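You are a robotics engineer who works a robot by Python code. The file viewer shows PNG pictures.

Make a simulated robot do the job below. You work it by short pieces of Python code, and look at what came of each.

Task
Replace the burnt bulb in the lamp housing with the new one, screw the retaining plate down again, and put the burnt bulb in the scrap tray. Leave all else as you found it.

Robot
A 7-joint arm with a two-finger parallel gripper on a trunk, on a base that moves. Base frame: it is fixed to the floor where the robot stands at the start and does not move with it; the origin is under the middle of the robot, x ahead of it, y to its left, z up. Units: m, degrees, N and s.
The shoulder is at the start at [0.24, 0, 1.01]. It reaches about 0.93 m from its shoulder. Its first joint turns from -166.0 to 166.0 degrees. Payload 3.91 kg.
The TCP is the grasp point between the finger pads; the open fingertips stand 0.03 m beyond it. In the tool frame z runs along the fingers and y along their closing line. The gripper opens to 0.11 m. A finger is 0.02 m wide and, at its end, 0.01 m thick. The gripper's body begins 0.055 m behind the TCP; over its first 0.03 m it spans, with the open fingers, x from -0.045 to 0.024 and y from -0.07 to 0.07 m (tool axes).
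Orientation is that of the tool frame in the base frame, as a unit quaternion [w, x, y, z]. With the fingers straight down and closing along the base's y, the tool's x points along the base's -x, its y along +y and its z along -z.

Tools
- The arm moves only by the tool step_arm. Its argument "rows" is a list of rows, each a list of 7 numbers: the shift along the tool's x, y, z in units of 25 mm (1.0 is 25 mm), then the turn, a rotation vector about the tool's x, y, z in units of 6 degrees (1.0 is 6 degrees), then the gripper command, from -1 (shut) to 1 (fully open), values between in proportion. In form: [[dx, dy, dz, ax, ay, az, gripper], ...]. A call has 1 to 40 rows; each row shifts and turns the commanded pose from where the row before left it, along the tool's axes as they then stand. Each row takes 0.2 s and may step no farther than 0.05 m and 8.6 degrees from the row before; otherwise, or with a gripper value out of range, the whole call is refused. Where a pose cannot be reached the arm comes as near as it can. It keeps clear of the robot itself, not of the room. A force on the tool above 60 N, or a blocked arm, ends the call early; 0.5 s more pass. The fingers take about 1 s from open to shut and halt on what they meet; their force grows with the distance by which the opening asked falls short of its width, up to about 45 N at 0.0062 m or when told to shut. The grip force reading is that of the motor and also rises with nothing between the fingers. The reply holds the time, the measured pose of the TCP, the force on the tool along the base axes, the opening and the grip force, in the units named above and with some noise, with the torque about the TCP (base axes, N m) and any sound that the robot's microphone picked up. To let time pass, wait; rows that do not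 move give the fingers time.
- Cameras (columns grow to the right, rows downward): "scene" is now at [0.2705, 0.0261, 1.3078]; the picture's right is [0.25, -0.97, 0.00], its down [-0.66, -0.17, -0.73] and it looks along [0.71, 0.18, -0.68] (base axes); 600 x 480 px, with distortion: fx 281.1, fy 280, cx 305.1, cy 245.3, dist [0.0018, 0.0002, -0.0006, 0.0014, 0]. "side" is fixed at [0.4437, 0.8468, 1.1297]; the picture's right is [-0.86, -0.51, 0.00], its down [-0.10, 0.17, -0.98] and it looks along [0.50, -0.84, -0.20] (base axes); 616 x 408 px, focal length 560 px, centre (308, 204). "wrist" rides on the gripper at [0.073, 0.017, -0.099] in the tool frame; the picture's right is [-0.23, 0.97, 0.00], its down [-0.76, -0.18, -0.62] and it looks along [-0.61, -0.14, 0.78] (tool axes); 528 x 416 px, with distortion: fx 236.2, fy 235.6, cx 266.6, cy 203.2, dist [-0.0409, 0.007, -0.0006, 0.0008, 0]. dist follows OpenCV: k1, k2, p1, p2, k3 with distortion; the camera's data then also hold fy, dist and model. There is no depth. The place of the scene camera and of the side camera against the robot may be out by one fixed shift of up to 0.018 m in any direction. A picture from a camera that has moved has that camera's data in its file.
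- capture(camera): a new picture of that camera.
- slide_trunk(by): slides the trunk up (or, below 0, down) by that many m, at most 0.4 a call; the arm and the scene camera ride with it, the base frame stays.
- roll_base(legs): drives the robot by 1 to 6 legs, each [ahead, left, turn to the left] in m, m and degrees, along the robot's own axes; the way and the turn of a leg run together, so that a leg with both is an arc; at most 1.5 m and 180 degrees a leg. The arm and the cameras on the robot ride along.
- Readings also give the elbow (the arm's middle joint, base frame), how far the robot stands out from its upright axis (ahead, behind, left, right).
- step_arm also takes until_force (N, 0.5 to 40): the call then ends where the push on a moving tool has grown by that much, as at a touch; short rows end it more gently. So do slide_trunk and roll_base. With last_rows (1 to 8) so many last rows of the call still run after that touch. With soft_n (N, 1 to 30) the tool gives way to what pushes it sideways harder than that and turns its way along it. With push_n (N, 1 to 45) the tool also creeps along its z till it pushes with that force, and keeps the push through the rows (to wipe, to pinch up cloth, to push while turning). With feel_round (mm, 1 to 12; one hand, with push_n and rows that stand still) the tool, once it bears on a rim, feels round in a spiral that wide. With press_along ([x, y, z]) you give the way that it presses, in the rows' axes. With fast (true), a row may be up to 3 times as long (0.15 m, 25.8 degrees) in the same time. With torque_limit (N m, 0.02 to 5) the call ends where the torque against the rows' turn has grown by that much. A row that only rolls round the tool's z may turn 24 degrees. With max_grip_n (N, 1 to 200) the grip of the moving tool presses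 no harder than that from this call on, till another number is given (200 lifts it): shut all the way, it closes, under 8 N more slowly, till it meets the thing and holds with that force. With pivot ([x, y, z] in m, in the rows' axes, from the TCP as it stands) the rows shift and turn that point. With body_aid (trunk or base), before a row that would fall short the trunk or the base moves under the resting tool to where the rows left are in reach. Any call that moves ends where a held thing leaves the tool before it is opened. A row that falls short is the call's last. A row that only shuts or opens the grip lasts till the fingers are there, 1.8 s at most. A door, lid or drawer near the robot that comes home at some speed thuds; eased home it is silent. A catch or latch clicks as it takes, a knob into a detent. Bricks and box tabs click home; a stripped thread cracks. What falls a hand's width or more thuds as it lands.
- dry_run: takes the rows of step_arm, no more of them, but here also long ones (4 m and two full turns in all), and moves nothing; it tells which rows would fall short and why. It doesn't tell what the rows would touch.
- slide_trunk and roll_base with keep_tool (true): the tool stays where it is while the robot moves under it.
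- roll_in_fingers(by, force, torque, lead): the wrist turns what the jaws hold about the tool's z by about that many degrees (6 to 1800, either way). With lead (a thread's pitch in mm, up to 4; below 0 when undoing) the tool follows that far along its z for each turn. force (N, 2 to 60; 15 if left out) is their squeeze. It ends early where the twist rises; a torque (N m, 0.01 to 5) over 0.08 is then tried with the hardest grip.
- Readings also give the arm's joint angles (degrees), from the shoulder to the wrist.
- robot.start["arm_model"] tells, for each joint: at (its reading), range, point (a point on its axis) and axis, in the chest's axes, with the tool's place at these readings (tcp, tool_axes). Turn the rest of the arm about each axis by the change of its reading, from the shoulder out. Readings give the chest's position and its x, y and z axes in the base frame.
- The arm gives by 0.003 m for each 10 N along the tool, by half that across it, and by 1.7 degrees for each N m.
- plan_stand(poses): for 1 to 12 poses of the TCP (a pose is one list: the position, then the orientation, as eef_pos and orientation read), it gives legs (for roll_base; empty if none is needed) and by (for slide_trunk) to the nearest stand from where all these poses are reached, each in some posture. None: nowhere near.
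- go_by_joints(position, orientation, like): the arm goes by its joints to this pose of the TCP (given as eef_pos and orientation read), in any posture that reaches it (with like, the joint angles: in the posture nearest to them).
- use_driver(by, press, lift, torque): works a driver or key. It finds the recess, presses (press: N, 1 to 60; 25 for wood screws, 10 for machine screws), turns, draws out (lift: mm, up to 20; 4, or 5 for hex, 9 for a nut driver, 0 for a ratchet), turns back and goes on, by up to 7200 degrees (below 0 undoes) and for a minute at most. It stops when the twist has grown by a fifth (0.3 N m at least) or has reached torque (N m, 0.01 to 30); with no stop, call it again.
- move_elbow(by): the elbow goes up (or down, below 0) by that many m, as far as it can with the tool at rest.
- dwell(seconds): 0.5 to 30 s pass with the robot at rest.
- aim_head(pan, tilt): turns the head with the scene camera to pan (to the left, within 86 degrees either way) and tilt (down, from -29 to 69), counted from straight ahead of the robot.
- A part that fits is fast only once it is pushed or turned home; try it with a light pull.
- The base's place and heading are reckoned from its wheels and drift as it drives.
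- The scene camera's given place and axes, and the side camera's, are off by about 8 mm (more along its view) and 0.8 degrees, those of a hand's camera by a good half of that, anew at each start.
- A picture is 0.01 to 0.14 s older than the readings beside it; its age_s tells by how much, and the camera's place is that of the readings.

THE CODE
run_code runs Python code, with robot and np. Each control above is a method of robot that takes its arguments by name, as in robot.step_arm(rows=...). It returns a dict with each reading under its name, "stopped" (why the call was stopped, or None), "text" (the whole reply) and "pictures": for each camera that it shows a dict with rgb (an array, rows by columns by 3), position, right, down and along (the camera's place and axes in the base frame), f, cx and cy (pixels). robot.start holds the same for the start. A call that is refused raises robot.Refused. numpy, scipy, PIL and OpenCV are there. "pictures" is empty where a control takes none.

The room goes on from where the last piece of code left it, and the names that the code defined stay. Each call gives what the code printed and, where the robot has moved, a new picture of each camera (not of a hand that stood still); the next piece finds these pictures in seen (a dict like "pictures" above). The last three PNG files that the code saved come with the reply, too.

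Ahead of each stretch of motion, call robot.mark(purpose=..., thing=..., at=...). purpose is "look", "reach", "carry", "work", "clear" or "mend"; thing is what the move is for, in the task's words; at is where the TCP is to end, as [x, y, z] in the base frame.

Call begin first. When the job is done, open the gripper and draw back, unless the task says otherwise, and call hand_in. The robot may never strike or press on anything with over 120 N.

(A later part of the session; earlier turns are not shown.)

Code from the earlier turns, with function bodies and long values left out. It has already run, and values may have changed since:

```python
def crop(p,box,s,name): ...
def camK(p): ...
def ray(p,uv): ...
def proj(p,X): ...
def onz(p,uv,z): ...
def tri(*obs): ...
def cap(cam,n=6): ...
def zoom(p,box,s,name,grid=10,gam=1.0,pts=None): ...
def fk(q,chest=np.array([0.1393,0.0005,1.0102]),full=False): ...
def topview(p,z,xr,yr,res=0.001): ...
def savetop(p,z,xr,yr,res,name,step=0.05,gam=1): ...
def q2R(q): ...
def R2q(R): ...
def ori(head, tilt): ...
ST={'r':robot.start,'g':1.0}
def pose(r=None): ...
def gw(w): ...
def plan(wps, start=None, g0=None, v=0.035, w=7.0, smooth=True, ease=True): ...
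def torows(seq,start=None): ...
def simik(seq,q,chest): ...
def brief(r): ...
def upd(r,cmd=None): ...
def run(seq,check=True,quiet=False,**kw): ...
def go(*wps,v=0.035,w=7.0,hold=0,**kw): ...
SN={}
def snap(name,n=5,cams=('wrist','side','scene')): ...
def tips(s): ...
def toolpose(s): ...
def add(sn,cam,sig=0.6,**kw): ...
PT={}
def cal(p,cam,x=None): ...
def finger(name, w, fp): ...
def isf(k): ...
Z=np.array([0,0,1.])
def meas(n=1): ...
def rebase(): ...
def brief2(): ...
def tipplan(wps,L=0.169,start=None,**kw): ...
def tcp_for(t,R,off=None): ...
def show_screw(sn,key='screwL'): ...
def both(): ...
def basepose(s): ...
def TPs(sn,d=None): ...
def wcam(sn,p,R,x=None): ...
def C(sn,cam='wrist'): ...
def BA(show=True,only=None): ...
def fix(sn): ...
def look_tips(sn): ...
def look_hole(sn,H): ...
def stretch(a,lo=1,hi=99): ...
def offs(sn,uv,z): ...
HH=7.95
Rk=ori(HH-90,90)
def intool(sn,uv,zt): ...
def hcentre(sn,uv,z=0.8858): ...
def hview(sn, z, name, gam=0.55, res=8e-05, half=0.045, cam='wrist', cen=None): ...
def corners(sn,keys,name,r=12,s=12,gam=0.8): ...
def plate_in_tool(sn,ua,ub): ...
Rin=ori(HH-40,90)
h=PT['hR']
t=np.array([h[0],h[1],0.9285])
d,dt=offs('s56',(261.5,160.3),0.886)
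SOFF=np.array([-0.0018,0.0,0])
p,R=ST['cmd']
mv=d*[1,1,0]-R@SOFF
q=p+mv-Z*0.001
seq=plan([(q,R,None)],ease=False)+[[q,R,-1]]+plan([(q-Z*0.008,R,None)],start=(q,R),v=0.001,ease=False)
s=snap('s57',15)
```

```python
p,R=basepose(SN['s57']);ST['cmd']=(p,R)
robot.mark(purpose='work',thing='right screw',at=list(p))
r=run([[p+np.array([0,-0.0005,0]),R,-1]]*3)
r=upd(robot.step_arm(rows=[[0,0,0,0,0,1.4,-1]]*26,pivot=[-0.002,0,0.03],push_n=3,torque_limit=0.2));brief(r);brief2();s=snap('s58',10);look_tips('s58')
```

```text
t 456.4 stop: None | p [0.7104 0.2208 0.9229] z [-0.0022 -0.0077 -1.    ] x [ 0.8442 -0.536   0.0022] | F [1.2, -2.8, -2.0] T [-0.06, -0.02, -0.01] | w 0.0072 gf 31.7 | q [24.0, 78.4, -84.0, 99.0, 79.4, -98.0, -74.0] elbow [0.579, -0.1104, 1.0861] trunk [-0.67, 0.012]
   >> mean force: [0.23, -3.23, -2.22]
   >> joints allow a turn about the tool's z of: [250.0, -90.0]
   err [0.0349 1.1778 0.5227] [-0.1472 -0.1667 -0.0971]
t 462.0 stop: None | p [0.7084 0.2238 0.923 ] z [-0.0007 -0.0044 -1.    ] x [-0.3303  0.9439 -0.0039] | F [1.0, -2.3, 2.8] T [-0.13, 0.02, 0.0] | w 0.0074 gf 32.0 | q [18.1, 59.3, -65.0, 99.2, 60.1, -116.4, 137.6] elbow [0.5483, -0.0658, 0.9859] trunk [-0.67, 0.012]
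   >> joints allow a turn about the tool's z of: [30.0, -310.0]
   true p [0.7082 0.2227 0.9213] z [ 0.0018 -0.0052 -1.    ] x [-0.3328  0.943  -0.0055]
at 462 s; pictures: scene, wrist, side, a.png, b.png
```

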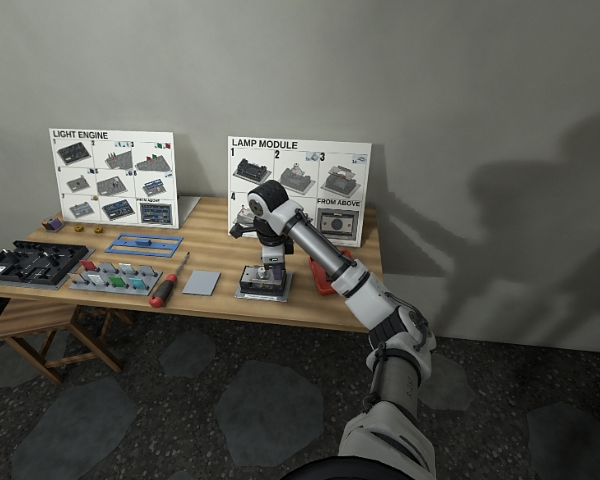

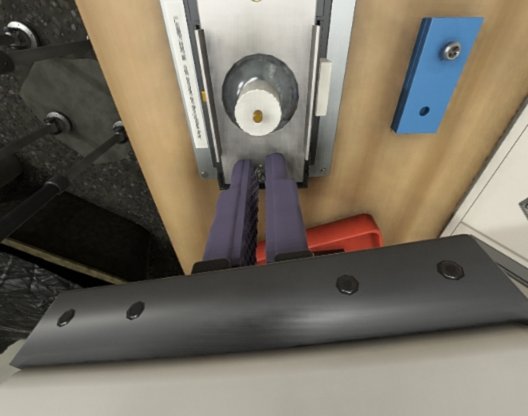

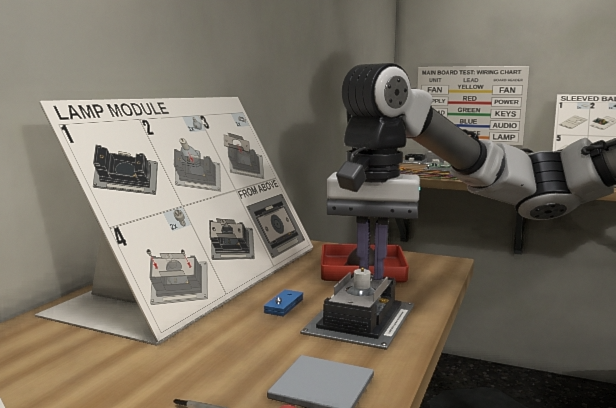

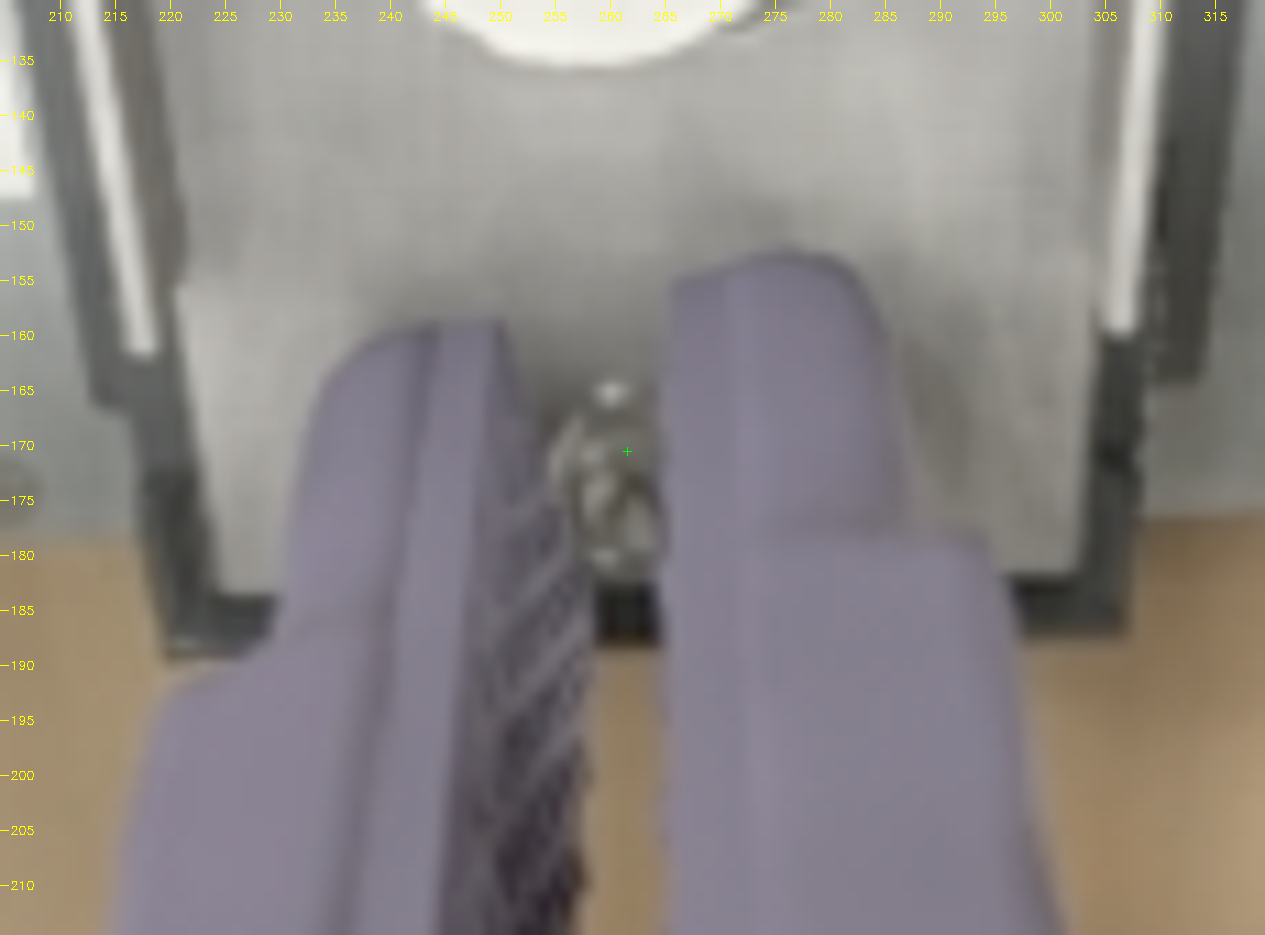

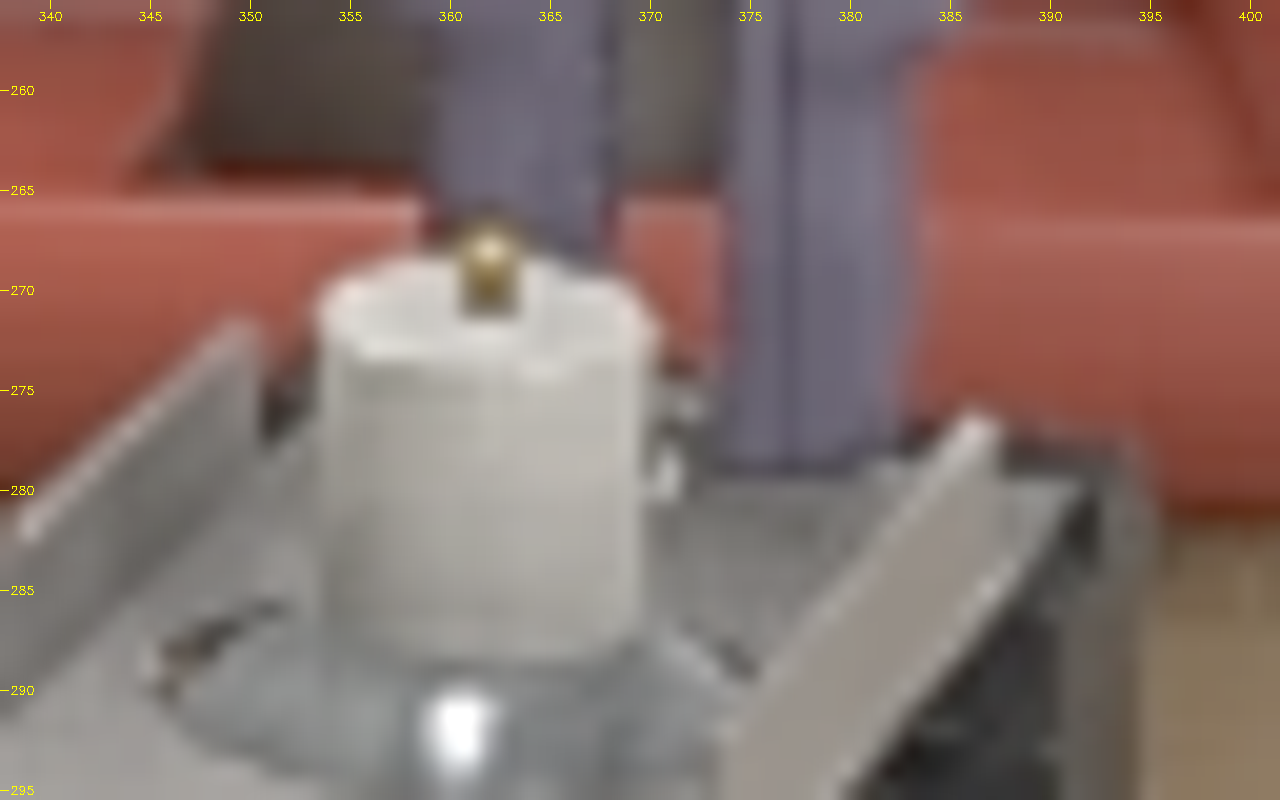

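```python
r=upd(robot.step_arm(rows=[[0,0,-0.03,0,0,0,-1]]*4,until_force=6));brief(r);brief2()
```

```text
t 463.1 stop: None | p [0.7084 0.2239 0.923 ] z [-0.0002 -0.0072 -1.    ] x [-0.3276  0.9448 -0.0067] | F [2.7, -3.9, -0.8] T [-0.11, -0.07, -0.02] | w 0.0074 gf 31.9 | q [20.3, 64.1, -70.5, 99.2, 65.5, -112.0, 140.4] elbow [0.5593, -0.0796, 1.006] trunk [-0.67, 0.012]
   >> joints allow a turn about the tool's z of: [30.0, -310.0]
   true p [0.7092 0.2235 0.9222] z [ 0.0006 -0.0085 -1.    ] x [-0.3294  0.9442 -0.0082]
at 463 s; pictures: scene, wrist, side
```

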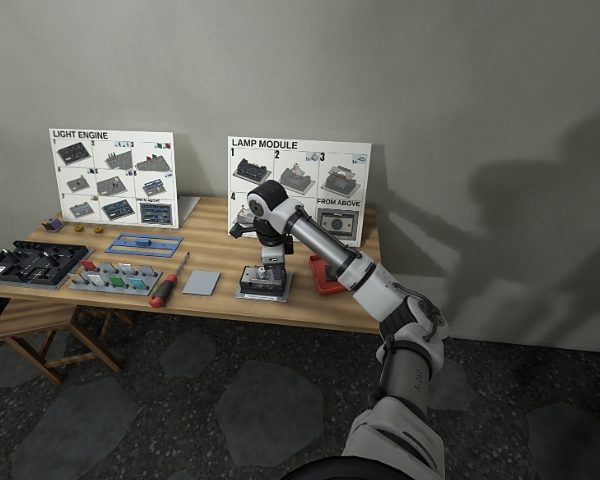

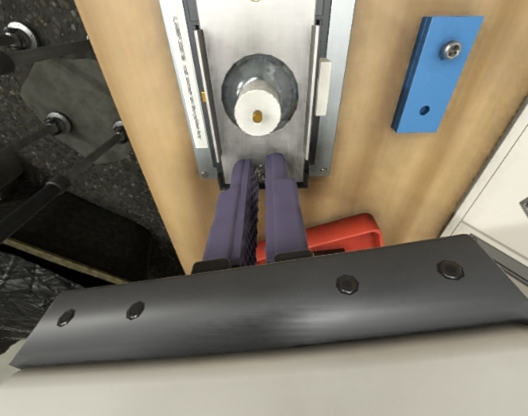

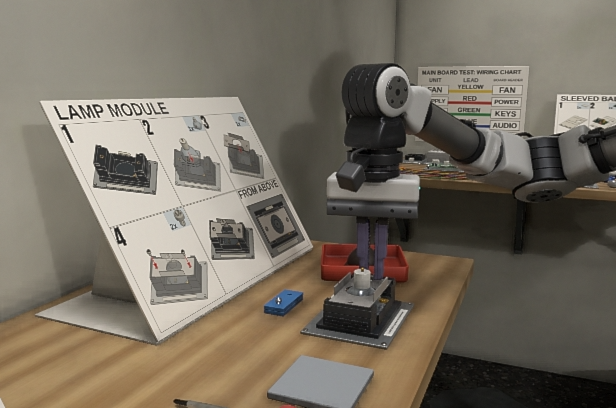

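```python
p,R=both();ST['cmd']=(p,R)
r=upd(robot.step_arm(rows=[[0,0,0.03,0,0,0,gw(0.016)]]+[[0,0,0,0,0,0,gw(0.016)]]*2));ST['g']=gw(0.016);brief(r)
r=upd(robot.move_elbow(by=0.24));brief(r);brief2();s=snap('s59',10);look_tips('s59')
```

```text
t 464.7 stop: None | p [0.7071 0.224  0.9227] z [-0.0023 -0.0033 -1.    ] x [-0.3276  0.9448 -0.0023] | F [0.3, 0.2, 0.1] T [0.01, -0.04, 0.0] | w 0.0162 gf 0.0 | q [20.6, 65.0, -71.0, 99.2, 66.8, -111.1, 140.9] elbow [0.5653, -0.0844, 1.0107] trunk [-0.67, 0.012]
   >> mean force: [0.3, -0.02, 0.09]
   >> joints allow a turn about the tool's z of: [30.0, -310.0]
t 466.6 stop: None | p [0.7073 0.2243 0.9224] z [-0.0023 -0.0033 -1.    ] x [-0.3276  0.9448 -0.0023] | F [0.3, 0.9, 0.9] T [0.02, -0.03, 0.0] | w 0.0162 gf 0.0 | q [20.0, 107.8, -110.3, 99.2, 105.7, -68.0, 143.7] elbow [0.5763, -0.0847, 1.2563] trunk [-0.67, 0.012]
   true p [0.7082 0.2246 0.9226] z [-0.0001 -0.0014 -1.    ] x [-0.3292  0.9443 -0.0013]
at 467 s; pictures: scene, wrist, side, a.png, b.png
```

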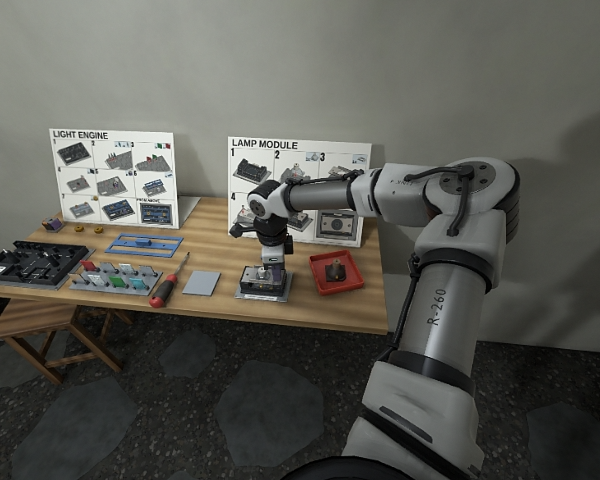

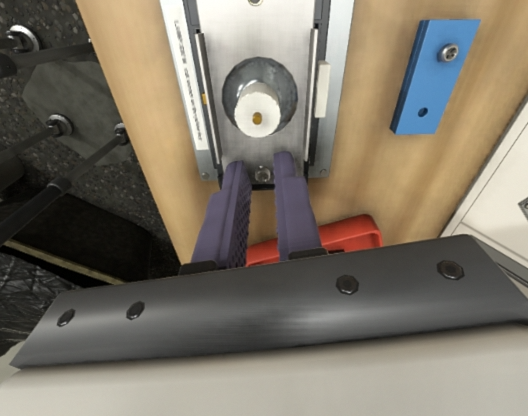

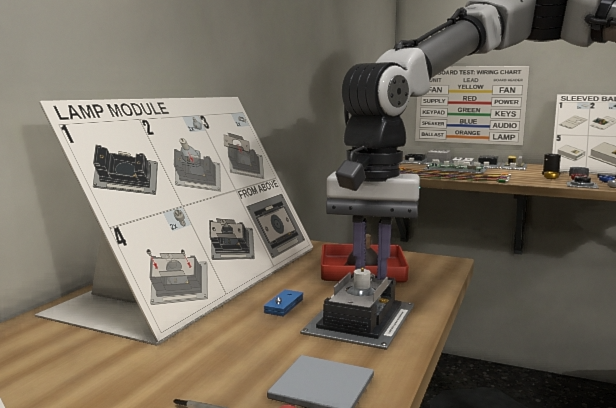

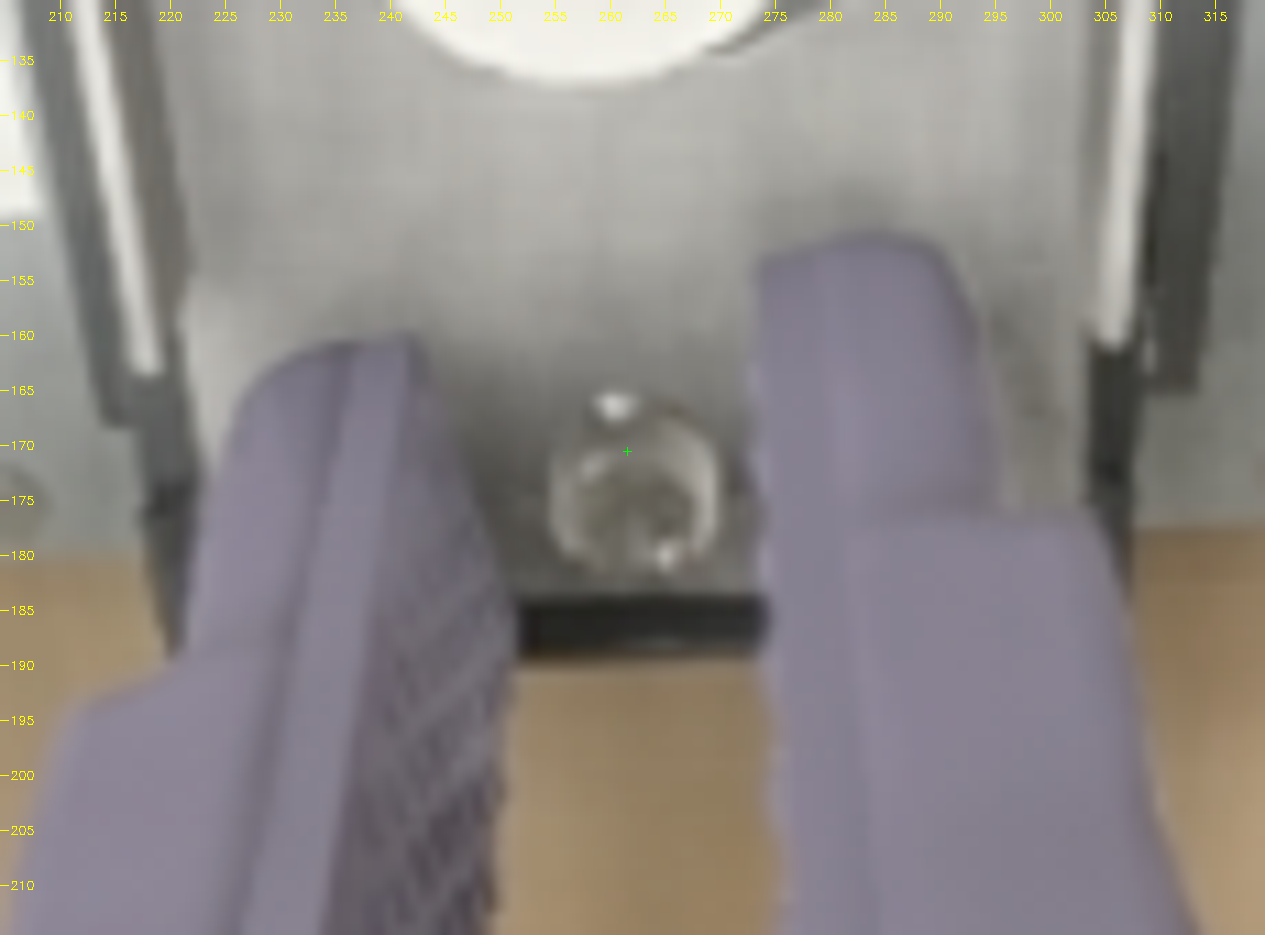

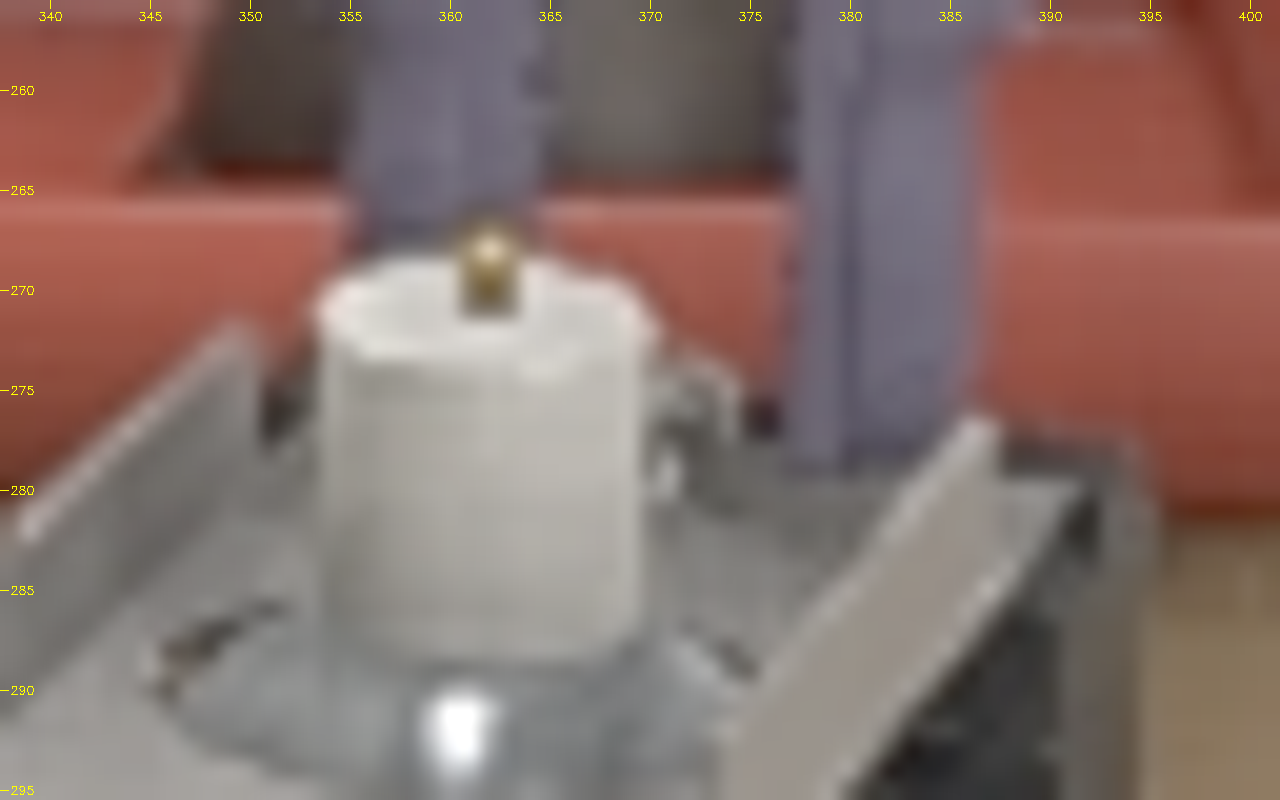

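```python
d,dt=offs('s59',(262.2,176.2),0.8937);print(d,dt)
p,R=basepose(SN['s59']);ST['cmd']=(p,R);q=p+d*[1,1,0];print(q)
hc=np.degrees(np.arctan2(R[1,0],R[0,0]))
def rollto(q,h0,h1,g,step=20):
    p0,R0=ST['cmd'];seq=[[np.array(q),ori(h0,90),g]];n=int(np.ceil(abs(h1-h0)/step))
    return seq+[[np.array(q),ori(h0+(h1-h0)*i/n,90),g] for i in range(1,n+1)]
r=run(rollto(q,hc,hc+160,gw(0.016))+[[q,ori(hc+160,90),gw(0.016)]]);brief2();s=snap('s60',8);look_tips('s60')
```

```text
[ 0.0007 -0.0032  0.    ] [-0.0032 -0.0004  0.    ]
[0.7084 0.2213 0.9225]
t 468.8 stop: None | p [0.7092 0.2211 0.9227] z [ 0.  0. -1.] x [-0.0099 -1.     -0.    ] | F [0.7, 0.1, -0.5] T [0.01, -0.04, 0.04] | w 0.0162 gf 0.0 | q [23.1, 99.3, -102.1, 99.5, 97.5, -76.6, -14.9] elbow [0.5803, -0.1063, 1.2081] trunk [-0.67, 0.012]
   >> joints allow a turn about the tool's z of: [190.0, -150.0]
   err [ 0.7748 -0.1785  0.1967] [ 0.     -0.      0.2616]
   true p [0.7085 0.2202 0.9236] z [-0.0015  0.0027 -1.    ] x [-0.0093 -1.     -0.0027] ('err', array([ 0.1, -1.1,  1.1]), array([0.15, 0.09, 0.3 ]))
at 469 s; pictures: scene, wrist, side, a.png, b.png
```

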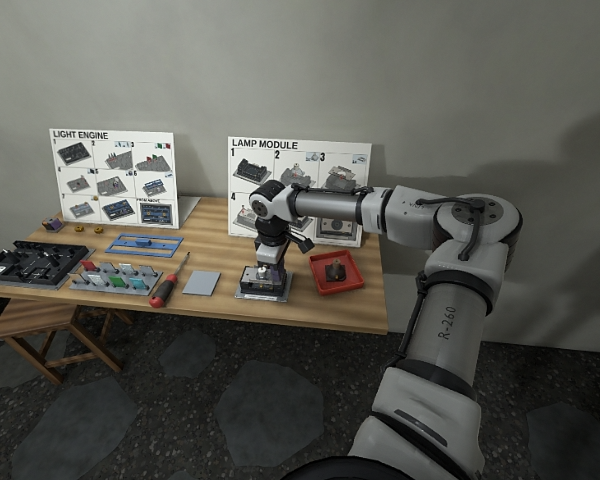

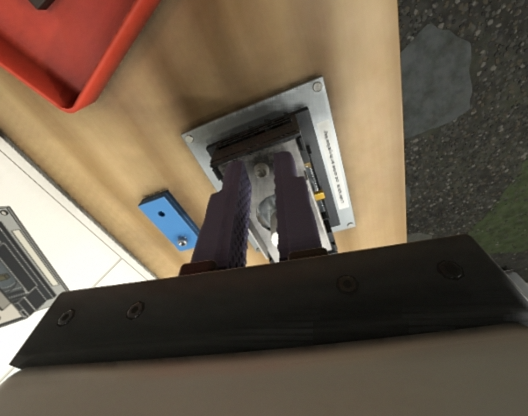

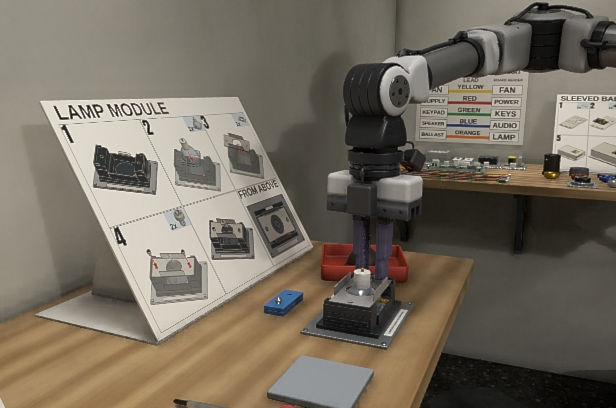

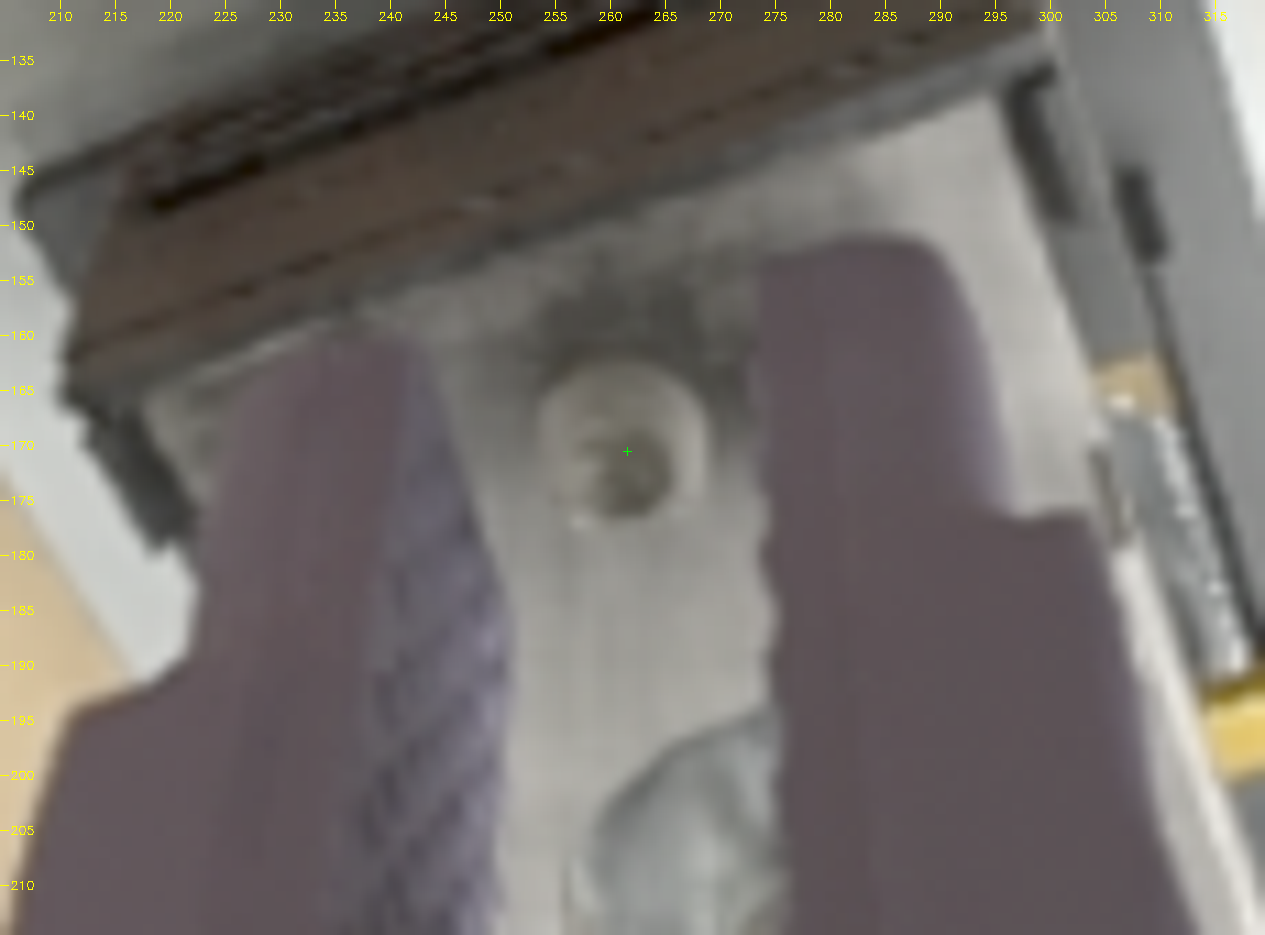

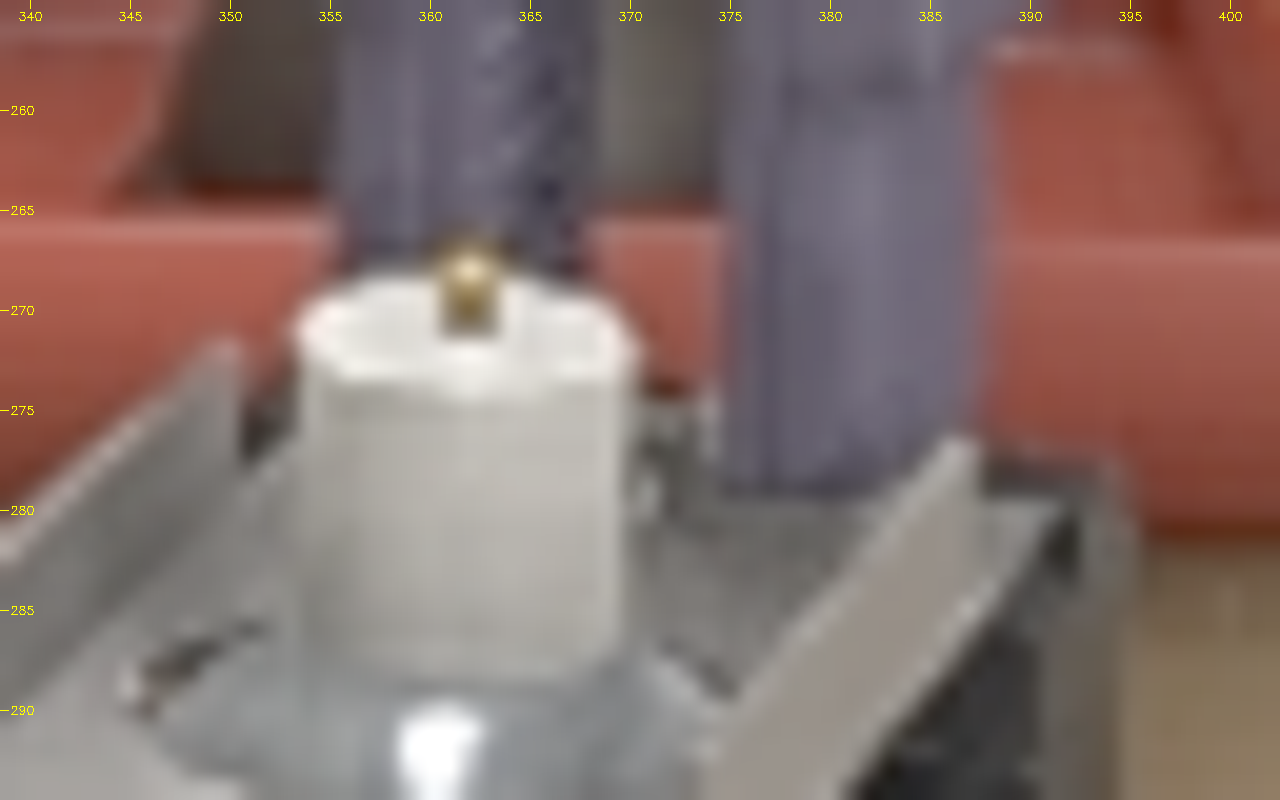

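```python
r=upd(robot.roll_in_fingers(by=1440,force=15,lead=0.55));brief(r);brief2();s=snap('s61',8);look_tips('s61')
```

```text
t 537.2 stop: None | p [0.7095 0.2217 0.9194] z [-0.0113 -0.0008 -0.9999] x [-0.1383  0.9904  0.0008] | F [-0.1, 0.6, 0.0] T [-0.01, -0.01, -0.02] | w 0.0146 gf 0.1 | q [19.0, 60.3, -66.3, 98.9, 62.0, -115.2, 149.3] elbow [0.5549, -0.0727, 0.9897] trunk [-0.669, 0.014]
   >> mean force: [0.17, 0.21, -0.02]
   >> fingers rolled: 1250.0
   >> strokes: 8
   true p [0.7097 0.2211 0.9192] z [-0.0104 -0.001  -0.9999] x [-0.1402  0.9901  0.0005]
at 537 s; pictures: scene, wrist, side, a.png, b.png
```

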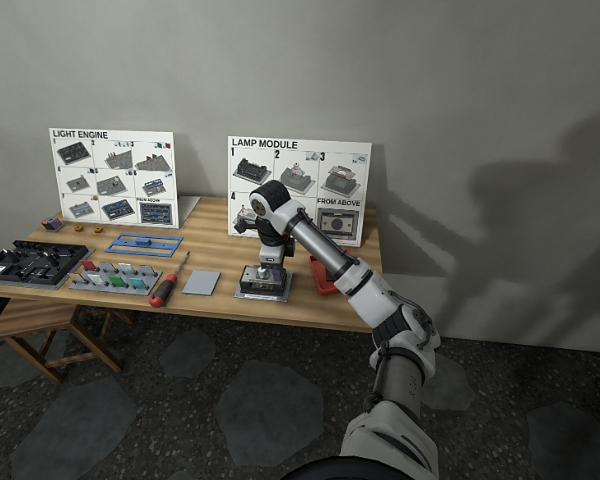

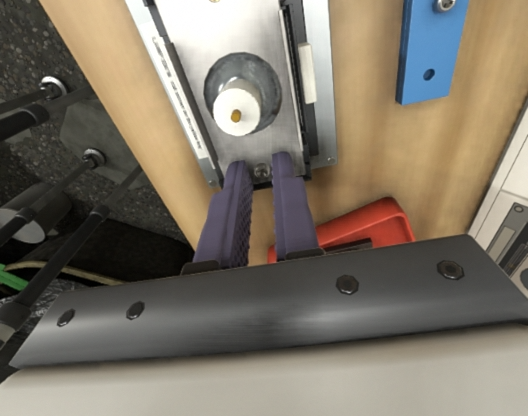

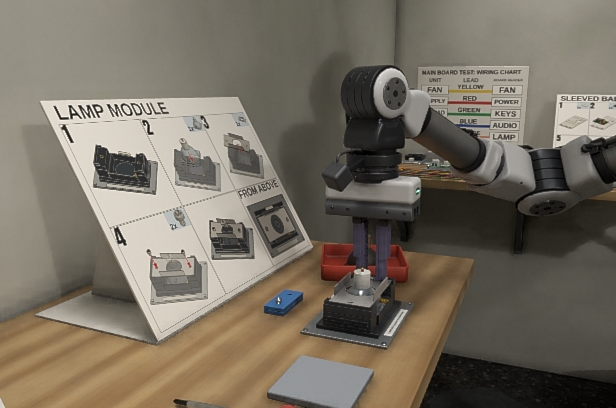

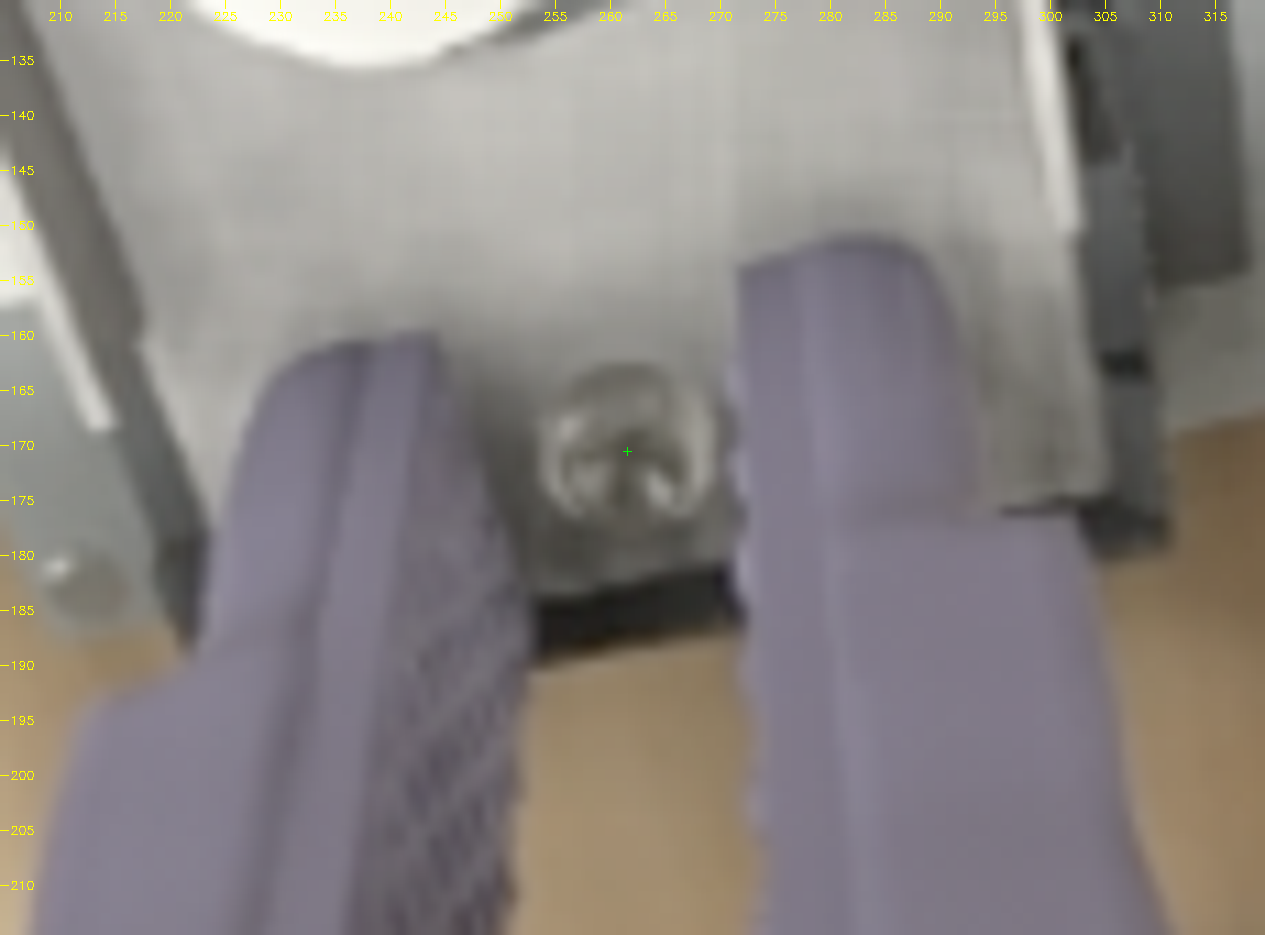

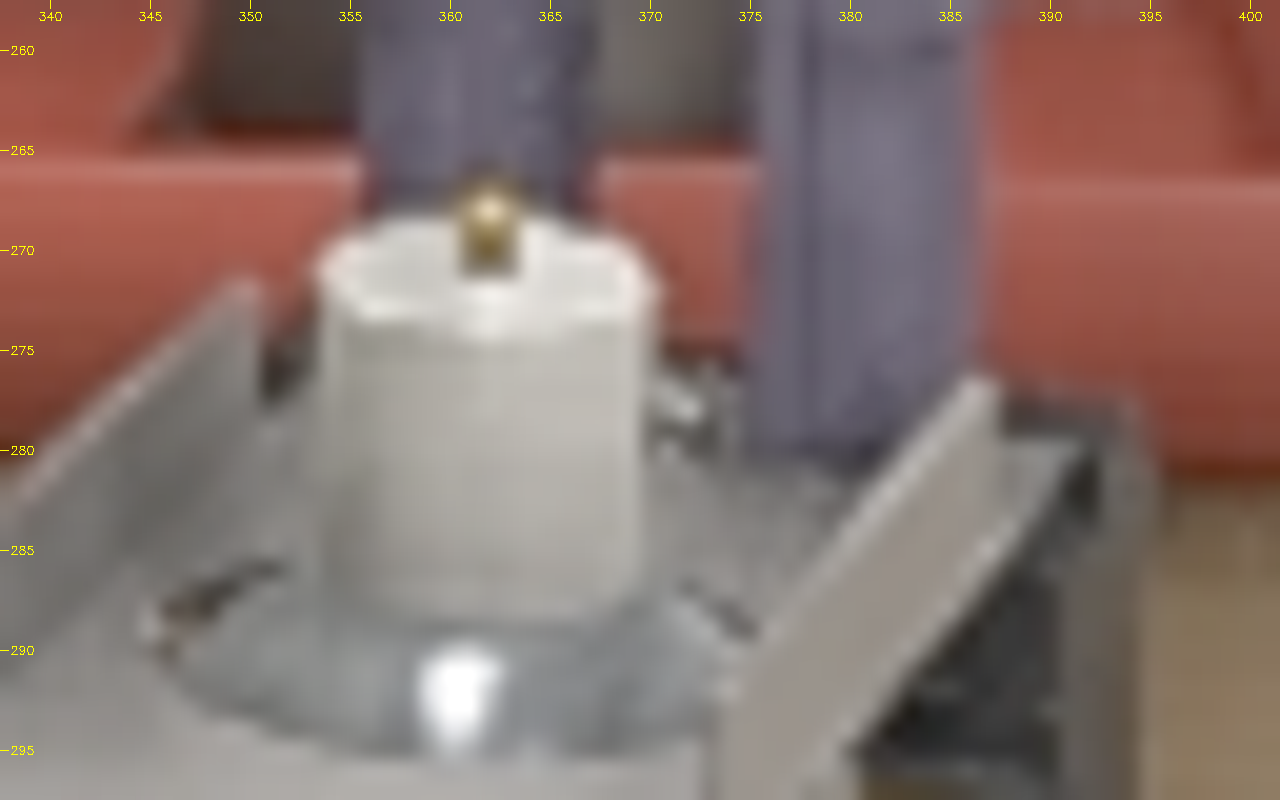

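```python
p,R=basepose(SN['s61']);ST['cmd']=(p,R);ST['g']=gw(0.0146)
t=np.array([0.8042,0.2943,0])
robot.mark(purpose='reach',thing='left screw',at=[t[0],t[1],0.894])
go((p+Z*0.035,ori(105,90),gw(0.018)),([0.75,0.235,0.958],ori(180,90),None),([0.79,0.28,0.955],ori(255,90),None),(t+Z*0.93,Rk,None),(t+Z*0.903,Rk,None),v=0.018,w=8.2,hold=2);brief2();s=snap('s62',10)
look_hole('s62',PT['holeL'])
zoom(np.hstack([SN[k]['side']['rgb'][266:290,358:388] for k in ('s0','s18','s62')]),(0,0,90,24),14,'c.png',gam=0.7)
```

```text
t 543.1 stop: None | p [0.8039 0.2936 0.9033] z [-0.0013 -0.0015 -1.    ] x [ 0.1396 -0.9902  0.0013] | F [-0.5, -0.8, -0.4] T [0.0, 0.01, 0.01] | w 0.0176 gf 0.1 | q [6.3, 83.1, -86.8, 67.7, 82.4, -90.5, -36.9] elbow [0.5986, -0.0021, 1.1118] trunk [-0.669, 0.014]
   >> mean force: [-0.17, -0.33, -0.04]
   >> joints allow a turn about the tool's z of: [210.0, -130.0]
   err [-0.3 -0.7  0.3] [-0.0864  0.0752  0.0769]
   true p [0.8024 0.2941 0.9029] z [-0.0004 -0.0009 -1.    ] x [ 0.142  -0.9899  0.0009] ('err', array([-1.8, -0.2, -0.1]), array([-0.05,  0.02,  0.21]))
tip [0.8031 0.2938 0.8641] hole [0.8038 0.2943 0.8605] [[261.7253 163.1381]
 [260.7678 161.1068]] [[279.0355 299.82  ]
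 [278.3865 302.5056]]
at 543 s; pictures: scene, wrist, side, a.png, b.png, c.png
```

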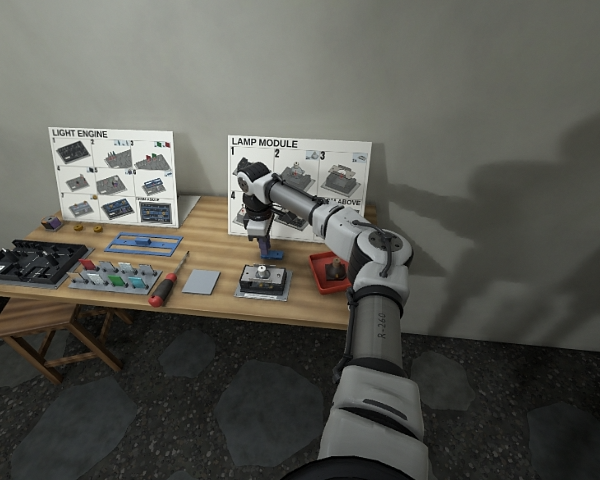

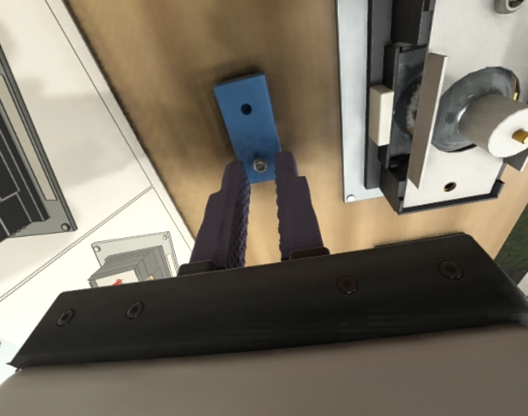

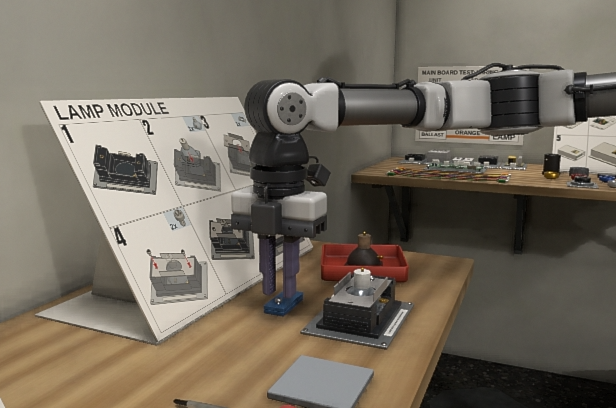

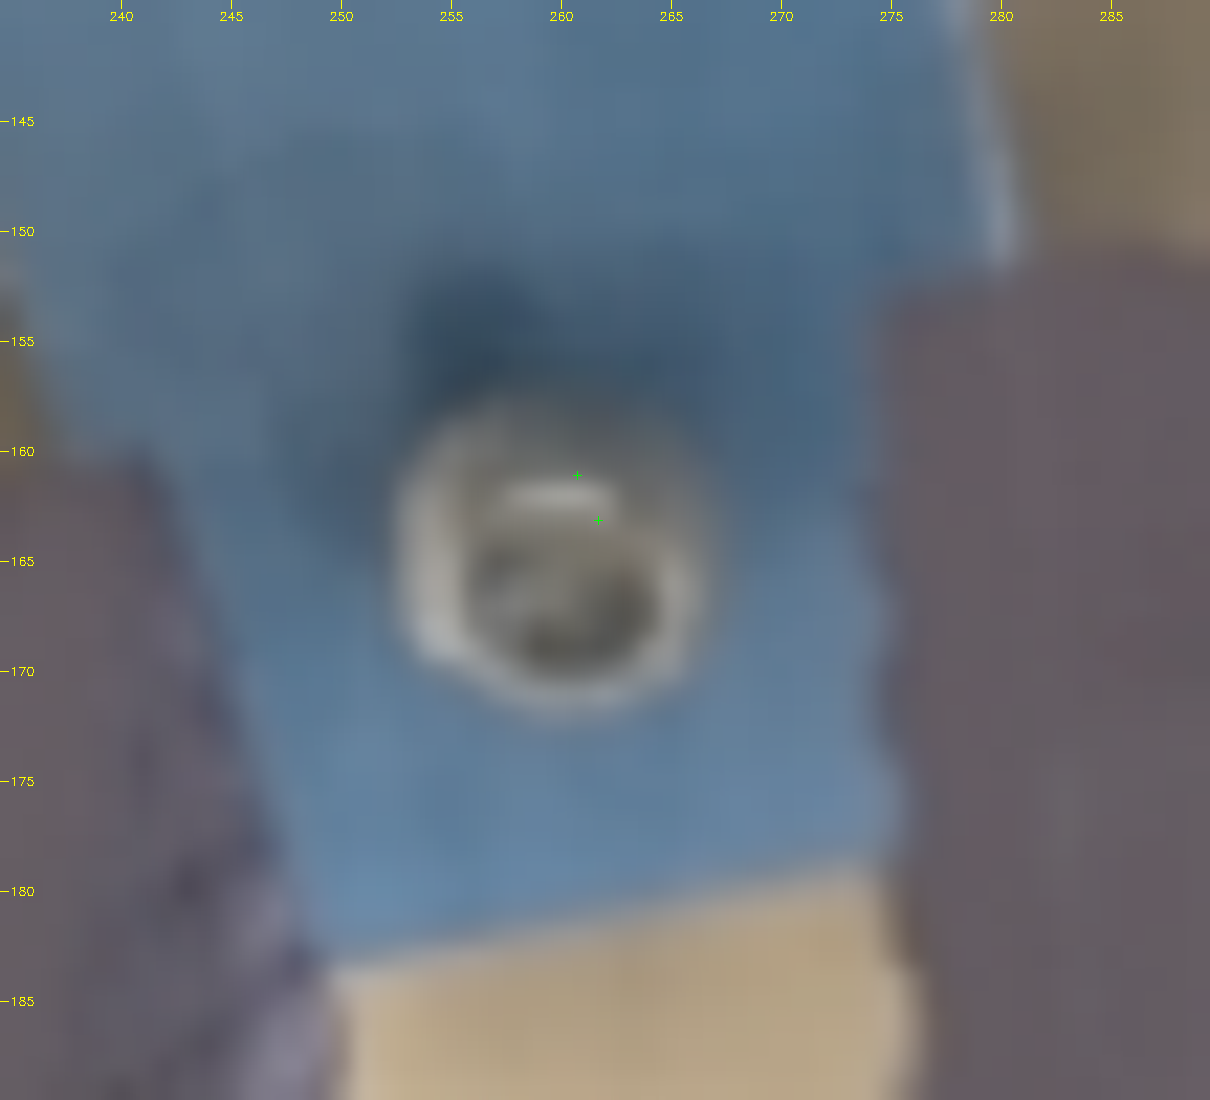

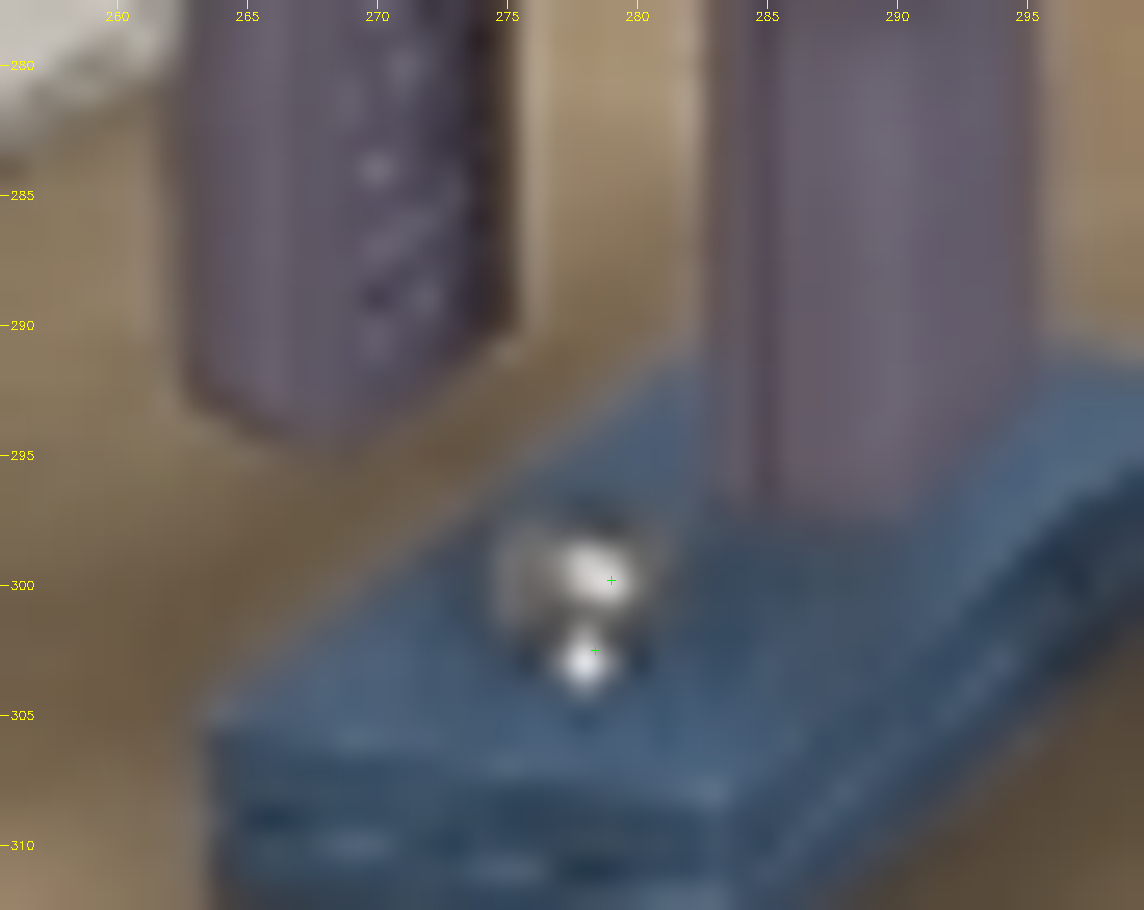

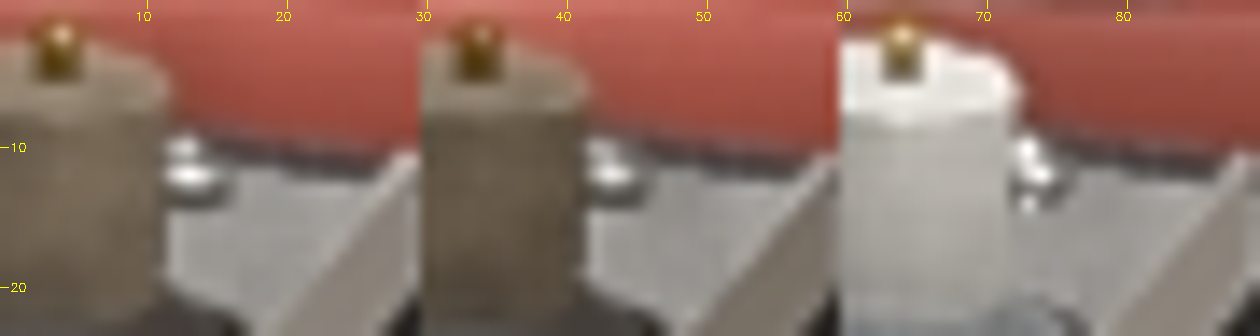

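```python
snap('s63',5)
print(TPs('s62')[0], basepose(SN['s63'])[0])
print(offs('s62',(260.2,166.4),0.8662))
look_tips('s63')
```

```text
[0.8032 0.2938 0.9031] [0.8032 0.2938 0.9031]
(array([0.001 , 0.0011, 0.    ]), array([-0.0009, -0.0012, -0.    ]))
at 543 s; pictures: a.png, b.png
```

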